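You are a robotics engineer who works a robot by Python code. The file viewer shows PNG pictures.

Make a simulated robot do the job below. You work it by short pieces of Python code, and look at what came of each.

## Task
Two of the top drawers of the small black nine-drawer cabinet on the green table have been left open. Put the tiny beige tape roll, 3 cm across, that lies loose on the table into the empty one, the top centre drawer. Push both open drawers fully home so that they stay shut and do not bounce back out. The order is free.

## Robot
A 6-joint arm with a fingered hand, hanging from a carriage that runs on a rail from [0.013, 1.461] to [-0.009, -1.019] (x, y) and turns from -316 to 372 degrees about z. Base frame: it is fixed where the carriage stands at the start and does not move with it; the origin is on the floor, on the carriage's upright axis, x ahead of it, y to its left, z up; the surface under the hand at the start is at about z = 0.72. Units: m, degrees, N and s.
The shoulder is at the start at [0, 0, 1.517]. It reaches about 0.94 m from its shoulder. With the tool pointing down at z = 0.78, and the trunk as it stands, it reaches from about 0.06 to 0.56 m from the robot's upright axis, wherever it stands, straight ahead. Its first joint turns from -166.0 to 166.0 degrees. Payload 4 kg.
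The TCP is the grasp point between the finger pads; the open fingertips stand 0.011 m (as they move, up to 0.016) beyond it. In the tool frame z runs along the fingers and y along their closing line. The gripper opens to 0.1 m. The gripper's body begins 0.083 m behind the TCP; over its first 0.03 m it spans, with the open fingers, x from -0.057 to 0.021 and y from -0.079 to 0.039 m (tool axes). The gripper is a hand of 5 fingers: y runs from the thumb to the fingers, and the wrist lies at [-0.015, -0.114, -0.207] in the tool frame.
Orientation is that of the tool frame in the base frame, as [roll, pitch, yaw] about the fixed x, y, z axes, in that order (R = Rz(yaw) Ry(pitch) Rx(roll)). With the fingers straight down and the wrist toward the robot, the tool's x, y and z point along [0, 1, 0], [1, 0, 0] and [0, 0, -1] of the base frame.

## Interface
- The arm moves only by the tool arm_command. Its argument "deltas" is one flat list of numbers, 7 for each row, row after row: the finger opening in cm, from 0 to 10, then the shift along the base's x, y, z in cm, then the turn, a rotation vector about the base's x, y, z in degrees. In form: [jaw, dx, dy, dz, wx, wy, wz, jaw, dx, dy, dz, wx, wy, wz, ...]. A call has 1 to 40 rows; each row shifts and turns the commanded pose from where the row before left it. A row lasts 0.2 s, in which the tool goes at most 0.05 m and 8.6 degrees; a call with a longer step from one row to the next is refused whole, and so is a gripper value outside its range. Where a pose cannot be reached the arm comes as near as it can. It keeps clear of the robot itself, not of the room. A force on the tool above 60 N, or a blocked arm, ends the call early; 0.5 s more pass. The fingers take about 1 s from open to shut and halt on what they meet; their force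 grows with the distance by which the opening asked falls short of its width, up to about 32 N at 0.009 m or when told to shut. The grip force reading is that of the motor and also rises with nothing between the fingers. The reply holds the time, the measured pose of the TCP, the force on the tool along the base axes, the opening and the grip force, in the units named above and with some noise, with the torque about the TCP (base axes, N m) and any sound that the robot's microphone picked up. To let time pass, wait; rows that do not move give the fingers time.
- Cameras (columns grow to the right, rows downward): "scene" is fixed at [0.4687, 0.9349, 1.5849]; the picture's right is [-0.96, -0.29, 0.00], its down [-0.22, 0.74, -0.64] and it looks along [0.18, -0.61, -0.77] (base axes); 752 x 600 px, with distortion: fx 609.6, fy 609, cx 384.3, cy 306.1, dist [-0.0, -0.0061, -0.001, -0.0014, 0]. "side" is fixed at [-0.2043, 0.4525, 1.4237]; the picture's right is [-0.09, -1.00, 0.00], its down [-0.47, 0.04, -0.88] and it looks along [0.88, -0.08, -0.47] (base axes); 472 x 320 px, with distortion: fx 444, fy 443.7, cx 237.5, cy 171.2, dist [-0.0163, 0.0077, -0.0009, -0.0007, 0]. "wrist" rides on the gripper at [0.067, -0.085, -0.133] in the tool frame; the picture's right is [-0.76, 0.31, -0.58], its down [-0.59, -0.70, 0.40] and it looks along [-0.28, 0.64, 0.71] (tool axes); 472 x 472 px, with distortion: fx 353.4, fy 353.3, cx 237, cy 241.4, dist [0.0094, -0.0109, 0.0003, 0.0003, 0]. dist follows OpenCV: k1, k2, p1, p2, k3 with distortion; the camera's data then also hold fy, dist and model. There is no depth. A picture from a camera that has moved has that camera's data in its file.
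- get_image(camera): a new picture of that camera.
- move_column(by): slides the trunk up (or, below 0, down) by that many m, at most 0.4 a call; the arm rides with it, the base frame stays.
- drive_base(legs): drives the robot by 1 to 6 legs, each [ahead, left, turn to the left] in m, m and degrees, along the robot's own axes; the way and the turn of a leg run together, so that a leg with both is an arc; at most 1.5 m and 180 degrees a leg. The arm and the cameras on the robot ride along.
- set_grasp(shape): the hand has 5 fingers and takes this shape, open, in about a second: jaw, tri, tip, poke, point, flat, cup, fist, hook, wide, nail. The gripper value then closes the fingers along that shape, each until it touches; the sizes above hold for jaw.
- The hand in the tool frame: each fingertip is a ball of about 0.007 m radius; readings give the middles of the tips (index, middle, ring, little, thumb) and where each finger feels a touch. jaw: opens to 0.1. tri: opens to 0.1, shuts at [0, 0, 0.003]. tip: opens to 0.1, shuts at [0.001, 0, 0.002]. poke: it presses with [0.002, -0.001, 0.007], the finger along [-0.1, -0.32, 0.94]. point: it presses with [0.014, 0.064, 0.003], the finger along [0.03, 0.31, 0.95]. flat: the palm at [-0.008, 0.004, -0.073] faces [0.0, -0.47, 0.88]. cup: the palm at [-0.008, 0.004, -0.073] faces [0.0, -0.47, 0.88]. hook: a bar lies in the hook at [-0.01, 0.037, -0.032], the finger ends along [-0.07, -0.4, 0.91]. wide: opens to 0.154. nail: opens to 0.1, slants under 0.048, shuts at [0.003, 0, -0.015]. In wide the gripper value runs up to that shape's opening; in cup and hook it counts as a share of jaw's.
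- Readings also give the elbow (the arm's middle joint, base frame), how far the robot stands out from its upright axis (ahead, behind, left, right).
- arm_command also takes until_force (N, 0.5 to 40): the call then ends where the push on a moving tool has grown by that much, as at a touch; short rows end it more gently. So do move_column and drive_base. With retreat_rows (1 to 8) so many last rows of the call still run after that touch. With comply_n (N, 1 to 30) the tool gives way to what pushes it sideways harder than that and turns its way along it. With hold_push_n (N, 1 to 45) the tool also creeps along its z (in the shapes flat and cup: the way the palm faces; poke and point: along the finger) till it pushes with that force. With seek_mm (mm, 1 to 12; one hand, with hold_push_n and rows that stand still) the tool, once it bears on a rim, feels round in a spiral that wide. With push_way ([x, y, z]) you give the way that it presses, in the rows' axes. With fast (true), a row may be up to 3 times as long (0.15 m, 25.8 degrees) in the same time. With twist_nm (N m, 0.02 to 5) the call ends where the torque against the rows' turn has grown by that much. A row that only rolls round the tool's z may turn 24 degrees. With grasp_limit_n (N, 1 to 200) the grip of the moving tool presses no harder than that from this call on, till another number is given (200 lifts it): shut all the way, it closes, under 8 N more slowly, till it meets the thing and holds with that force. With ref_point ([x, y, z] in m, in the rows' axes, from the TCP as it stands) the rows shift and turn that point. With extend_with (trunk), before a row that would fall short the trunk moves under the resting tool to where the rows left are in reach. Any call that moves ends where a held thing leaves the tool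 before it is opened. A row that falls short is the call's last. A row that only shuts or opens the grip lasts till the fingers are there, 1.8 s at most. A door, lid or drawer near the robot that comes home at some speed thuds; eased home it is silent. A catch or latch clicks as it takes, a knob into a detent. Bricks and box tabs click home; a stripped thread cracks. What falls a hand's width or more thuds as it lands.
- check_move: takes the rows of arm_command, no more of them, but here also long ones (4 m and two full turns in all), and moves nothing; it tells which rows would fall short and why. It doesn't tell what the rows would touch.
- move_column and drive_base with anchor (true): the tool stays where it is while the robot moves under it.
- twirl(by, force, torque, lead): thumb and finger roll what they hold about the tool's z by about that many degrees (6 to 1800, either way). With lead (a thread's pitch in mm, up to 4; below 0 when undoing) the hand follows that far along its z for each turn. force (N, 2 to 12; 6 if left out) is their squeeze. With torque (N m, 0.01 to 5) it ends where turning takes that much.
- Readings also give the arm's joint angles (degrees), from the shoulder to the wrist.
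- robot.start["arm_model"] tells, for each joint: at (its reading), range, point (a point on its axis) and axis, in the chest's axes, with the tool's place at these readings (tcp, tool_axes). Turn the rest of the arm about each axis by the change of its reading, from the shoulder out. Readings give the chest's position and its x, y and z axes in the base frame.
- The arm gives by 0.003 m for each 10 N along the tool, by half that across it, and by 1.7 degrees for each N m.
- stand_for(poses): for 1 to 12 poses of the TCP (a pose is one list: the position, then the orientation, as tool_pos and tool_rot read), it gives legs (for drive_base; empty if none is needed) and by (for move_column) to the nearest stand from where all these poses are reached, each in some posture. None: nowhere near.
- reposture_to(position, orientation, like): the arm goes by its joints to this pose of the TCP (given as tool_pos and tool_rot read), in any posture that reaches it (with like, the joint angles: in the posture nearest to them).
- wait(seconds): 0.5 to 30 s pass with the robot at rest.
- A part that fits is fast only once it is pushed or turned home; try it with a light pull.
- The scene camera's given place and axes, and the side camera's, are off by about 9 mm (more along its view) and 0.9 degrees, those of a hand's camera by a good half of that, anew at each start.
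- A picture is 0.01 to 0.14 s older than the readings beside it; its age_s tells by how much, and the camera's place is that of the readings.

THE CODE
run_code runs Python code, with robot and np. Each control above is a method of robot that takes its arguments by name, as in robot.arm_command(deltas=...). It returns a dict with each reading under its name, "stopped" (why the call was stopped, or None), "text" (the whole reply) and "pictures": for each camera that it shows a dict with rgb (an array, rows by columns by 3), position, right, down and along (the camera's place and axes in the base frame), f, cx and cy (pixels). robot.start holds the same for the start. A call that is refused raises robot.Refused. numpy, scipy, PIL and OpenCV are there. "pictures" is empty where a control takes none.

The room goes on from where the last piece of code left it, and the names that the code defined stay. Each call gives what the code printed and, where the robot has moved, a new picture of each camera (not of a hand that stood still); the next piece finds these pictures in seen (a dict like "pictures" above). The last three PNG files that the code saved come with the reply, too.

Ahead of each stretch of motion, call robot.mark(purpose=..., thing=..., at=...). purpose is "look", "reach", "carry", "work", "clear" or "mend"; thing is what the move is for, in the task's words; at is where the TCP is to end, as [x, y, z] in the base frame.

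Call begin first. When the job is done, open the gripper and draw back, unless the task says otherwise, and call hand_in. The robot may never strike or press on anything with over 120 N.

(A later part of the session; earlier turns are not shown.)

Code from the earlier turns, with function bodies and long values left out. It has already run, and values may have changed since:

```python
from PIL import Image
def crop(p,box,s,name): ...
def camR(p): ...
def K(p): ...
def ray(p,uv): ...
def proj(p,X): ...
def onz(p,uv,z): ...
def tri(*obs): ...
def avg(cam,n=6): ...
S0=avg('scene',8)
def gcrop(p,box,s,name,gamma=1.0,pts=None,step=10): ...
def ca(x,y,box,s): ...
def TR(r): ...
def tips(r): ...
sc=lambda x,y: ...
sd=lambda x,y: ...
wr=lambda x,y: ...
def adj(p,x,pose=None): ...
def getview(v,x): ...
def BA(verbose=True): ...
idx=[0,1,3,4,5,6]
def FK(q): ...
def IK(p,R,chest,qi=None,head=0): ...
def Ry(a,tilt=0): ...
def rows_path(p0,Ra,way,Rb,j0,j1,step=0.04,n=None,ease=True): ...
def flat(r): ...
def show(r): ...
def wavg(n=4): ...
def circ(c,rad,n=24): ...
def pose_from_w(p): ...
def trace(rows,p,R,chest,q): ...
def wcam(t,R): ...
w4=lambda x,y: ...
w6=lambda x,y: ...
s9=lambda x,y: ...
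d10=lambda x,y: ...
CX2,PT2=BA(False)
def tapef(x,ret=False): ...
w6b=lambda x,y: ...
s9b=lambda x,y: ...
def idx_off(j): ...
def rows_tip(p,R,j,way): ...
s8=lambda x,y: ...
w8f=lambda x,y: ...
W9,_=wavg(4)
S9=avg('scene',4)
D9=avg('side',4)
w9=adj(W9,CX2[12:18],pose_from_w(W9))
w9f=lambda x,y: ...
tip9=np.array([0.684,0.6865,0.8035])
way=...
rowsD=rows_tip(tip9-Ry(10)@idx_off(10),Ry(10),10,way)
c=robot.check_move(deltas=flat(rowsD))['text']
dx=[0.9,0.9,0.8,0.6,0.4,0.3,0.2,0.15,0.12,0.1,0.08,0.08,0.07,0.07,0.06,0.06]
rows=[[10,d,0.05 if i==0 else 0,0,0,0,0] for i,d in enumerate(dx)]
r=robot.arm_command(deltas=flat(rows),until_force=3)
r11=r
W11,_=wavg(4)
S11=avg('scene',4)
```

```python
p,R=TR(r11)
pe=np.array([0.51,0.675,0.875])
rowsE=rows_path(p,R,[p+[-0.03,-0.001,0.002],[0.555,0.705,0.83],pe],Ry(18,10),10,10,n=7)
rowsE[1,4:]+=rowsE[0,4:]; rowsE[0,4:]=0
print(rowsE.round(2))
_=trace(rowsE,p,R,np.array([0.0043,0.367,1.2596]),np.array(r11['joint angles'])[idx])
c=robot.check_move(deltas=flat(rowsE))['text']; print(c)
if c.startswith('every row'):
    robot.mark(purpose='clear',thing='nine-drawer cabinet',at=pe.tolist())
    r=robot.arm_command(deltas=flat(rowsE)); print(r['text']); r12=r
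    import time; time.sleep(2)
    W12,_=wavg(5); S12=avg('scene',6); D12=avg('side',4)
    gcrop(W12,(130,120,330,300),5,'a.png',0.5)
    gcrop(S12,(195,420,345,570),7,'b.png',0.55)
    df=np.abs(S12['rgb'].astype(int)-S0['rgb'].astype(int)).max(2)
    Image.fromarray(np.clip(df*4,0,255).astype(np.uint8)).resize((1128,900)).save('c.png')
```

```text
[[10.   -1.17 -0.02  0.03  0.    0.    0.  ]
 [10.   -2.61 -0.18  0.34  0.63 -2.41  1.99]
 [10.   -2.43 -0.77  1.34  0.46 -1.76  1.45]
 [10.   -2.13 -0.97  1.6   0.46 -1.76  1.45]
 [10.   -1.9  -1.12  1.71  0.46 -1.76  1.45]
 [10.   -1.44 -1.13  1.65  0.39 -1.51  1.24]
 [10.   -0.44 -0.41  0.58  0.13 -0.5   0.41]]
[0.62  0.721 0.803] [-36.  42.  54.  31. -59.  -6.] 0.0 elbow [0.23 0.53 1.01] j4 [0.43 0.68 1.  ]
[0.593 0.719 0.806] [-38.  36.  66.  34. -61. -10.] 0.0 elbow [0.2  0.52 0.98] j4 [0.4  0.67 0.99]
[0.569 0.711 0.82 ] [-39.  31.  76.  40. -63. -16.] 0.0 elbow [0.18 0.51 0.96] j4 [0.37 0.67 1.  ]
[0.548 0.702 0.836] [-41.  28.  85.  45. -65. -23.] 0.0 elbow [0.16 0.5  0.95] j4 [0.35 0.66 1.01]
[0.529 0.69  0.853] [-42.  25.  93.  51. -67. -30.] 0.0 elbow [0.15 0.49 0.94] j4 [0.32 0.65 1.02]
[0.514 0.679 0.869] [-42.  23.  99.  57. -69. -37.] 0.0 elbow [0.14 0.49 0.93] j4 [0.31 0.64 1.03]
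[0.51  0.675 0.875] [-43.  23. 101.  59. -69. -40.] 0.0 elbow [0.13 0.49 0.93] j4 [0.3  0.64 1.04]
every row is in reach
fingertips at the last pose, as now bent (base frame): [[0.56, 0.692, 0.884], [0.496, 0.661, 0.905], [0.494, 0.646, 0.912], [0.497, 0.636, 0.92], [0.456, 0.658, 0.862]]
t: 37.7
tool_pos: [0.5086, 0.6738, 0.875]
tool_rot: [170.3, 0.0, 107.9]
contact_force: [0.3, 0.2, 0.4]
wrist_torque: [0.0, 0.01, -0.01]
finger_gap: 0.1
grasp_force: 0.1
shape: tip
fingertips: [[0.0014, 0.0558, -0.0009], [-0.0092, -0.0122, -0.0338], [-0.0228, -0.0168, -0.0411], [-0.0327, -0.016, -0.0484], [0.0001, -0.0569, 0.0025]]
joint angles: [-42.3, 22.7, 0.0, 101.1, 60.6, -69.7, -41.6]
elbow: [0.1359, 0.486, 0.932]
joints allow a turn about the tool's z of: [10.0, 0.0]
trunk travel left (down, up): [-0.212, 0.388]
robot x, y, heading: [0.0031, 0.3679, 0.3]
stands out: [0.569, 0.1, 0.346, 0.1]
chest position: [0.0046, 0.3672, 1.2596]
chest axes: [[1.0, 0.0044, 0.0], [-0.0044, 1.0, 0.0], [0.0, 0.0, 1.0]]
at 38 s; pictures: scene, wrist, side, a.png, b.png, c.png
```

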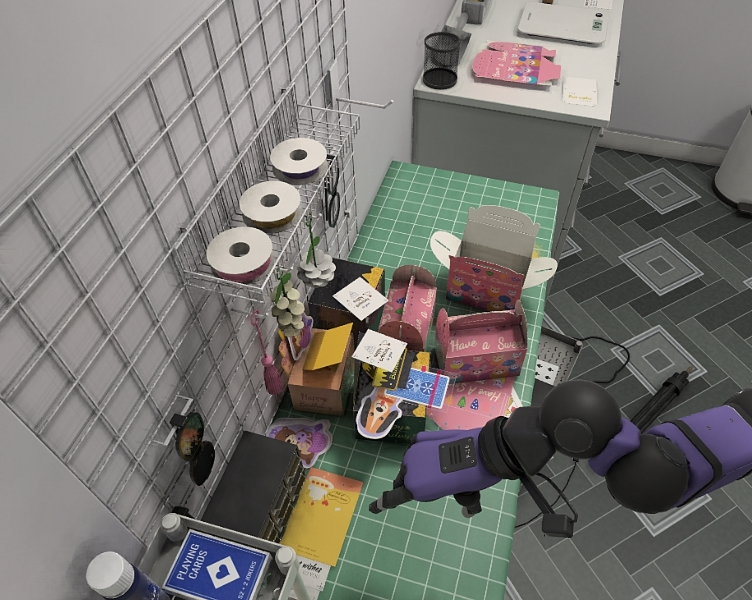

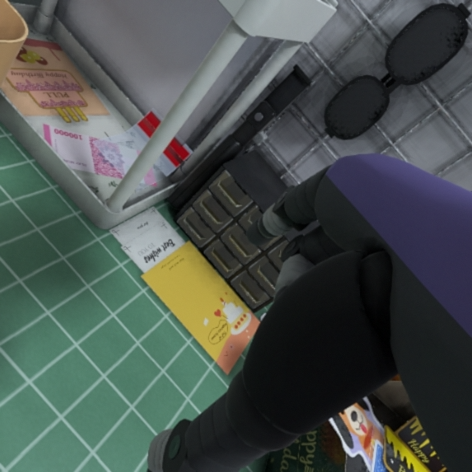

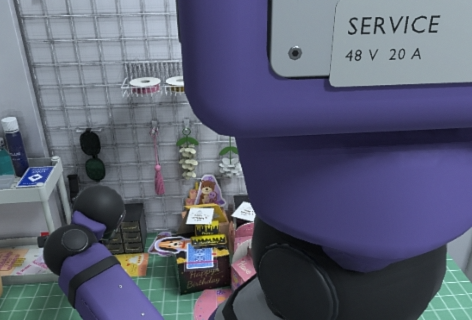

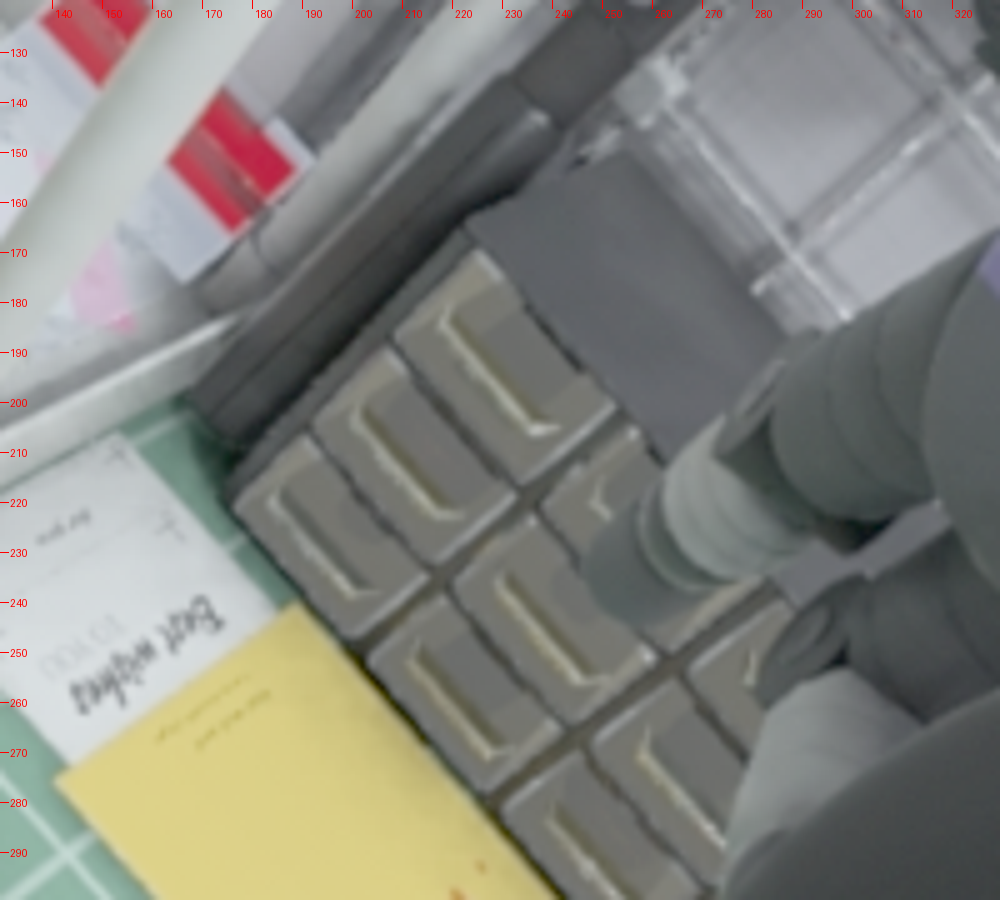

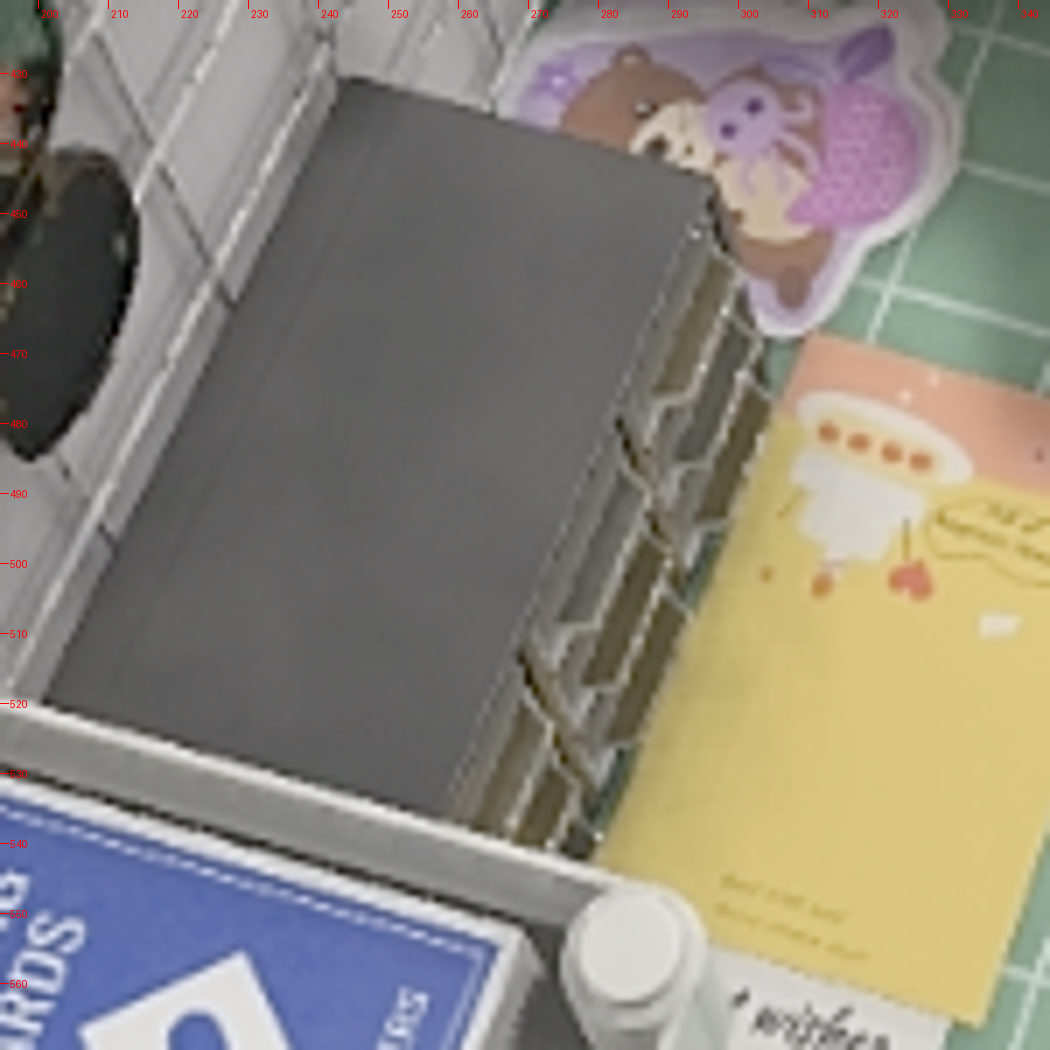

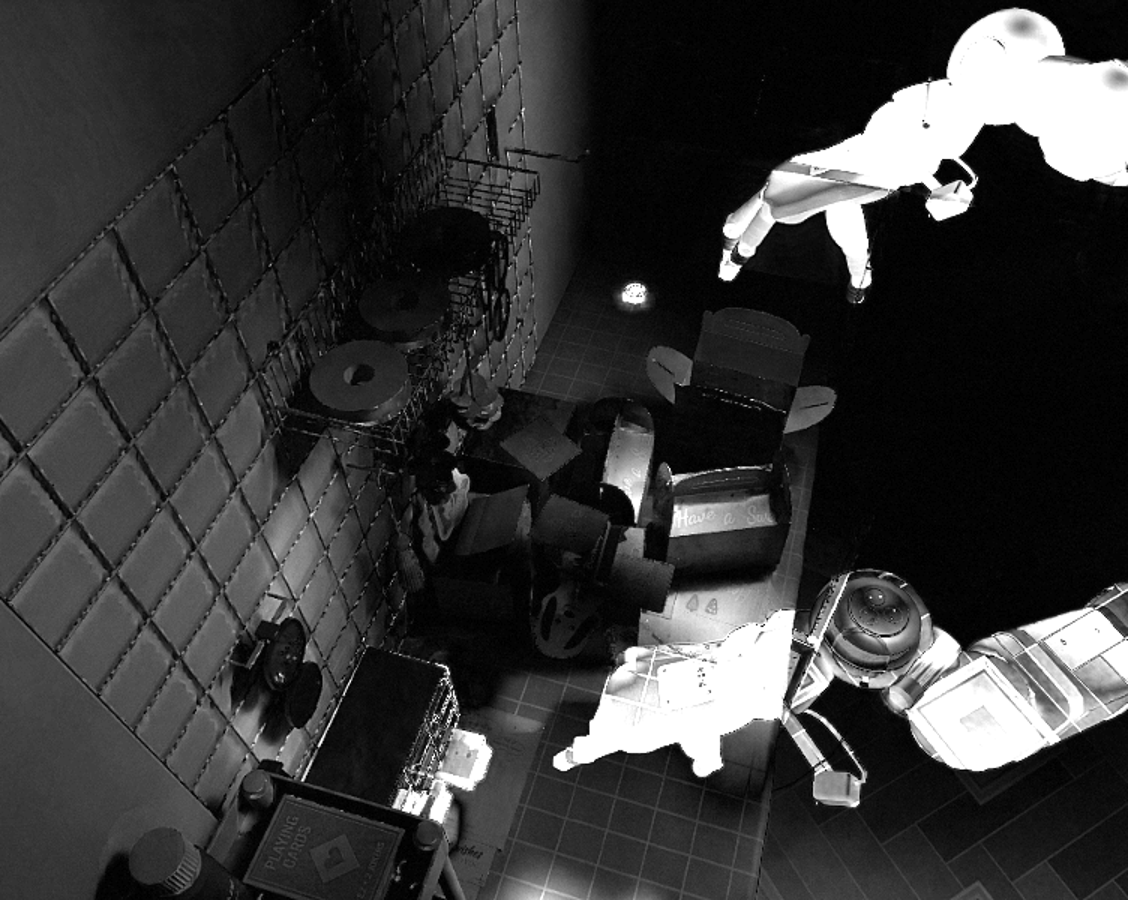

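Request:
hand_in()

```text
Handed in.
```

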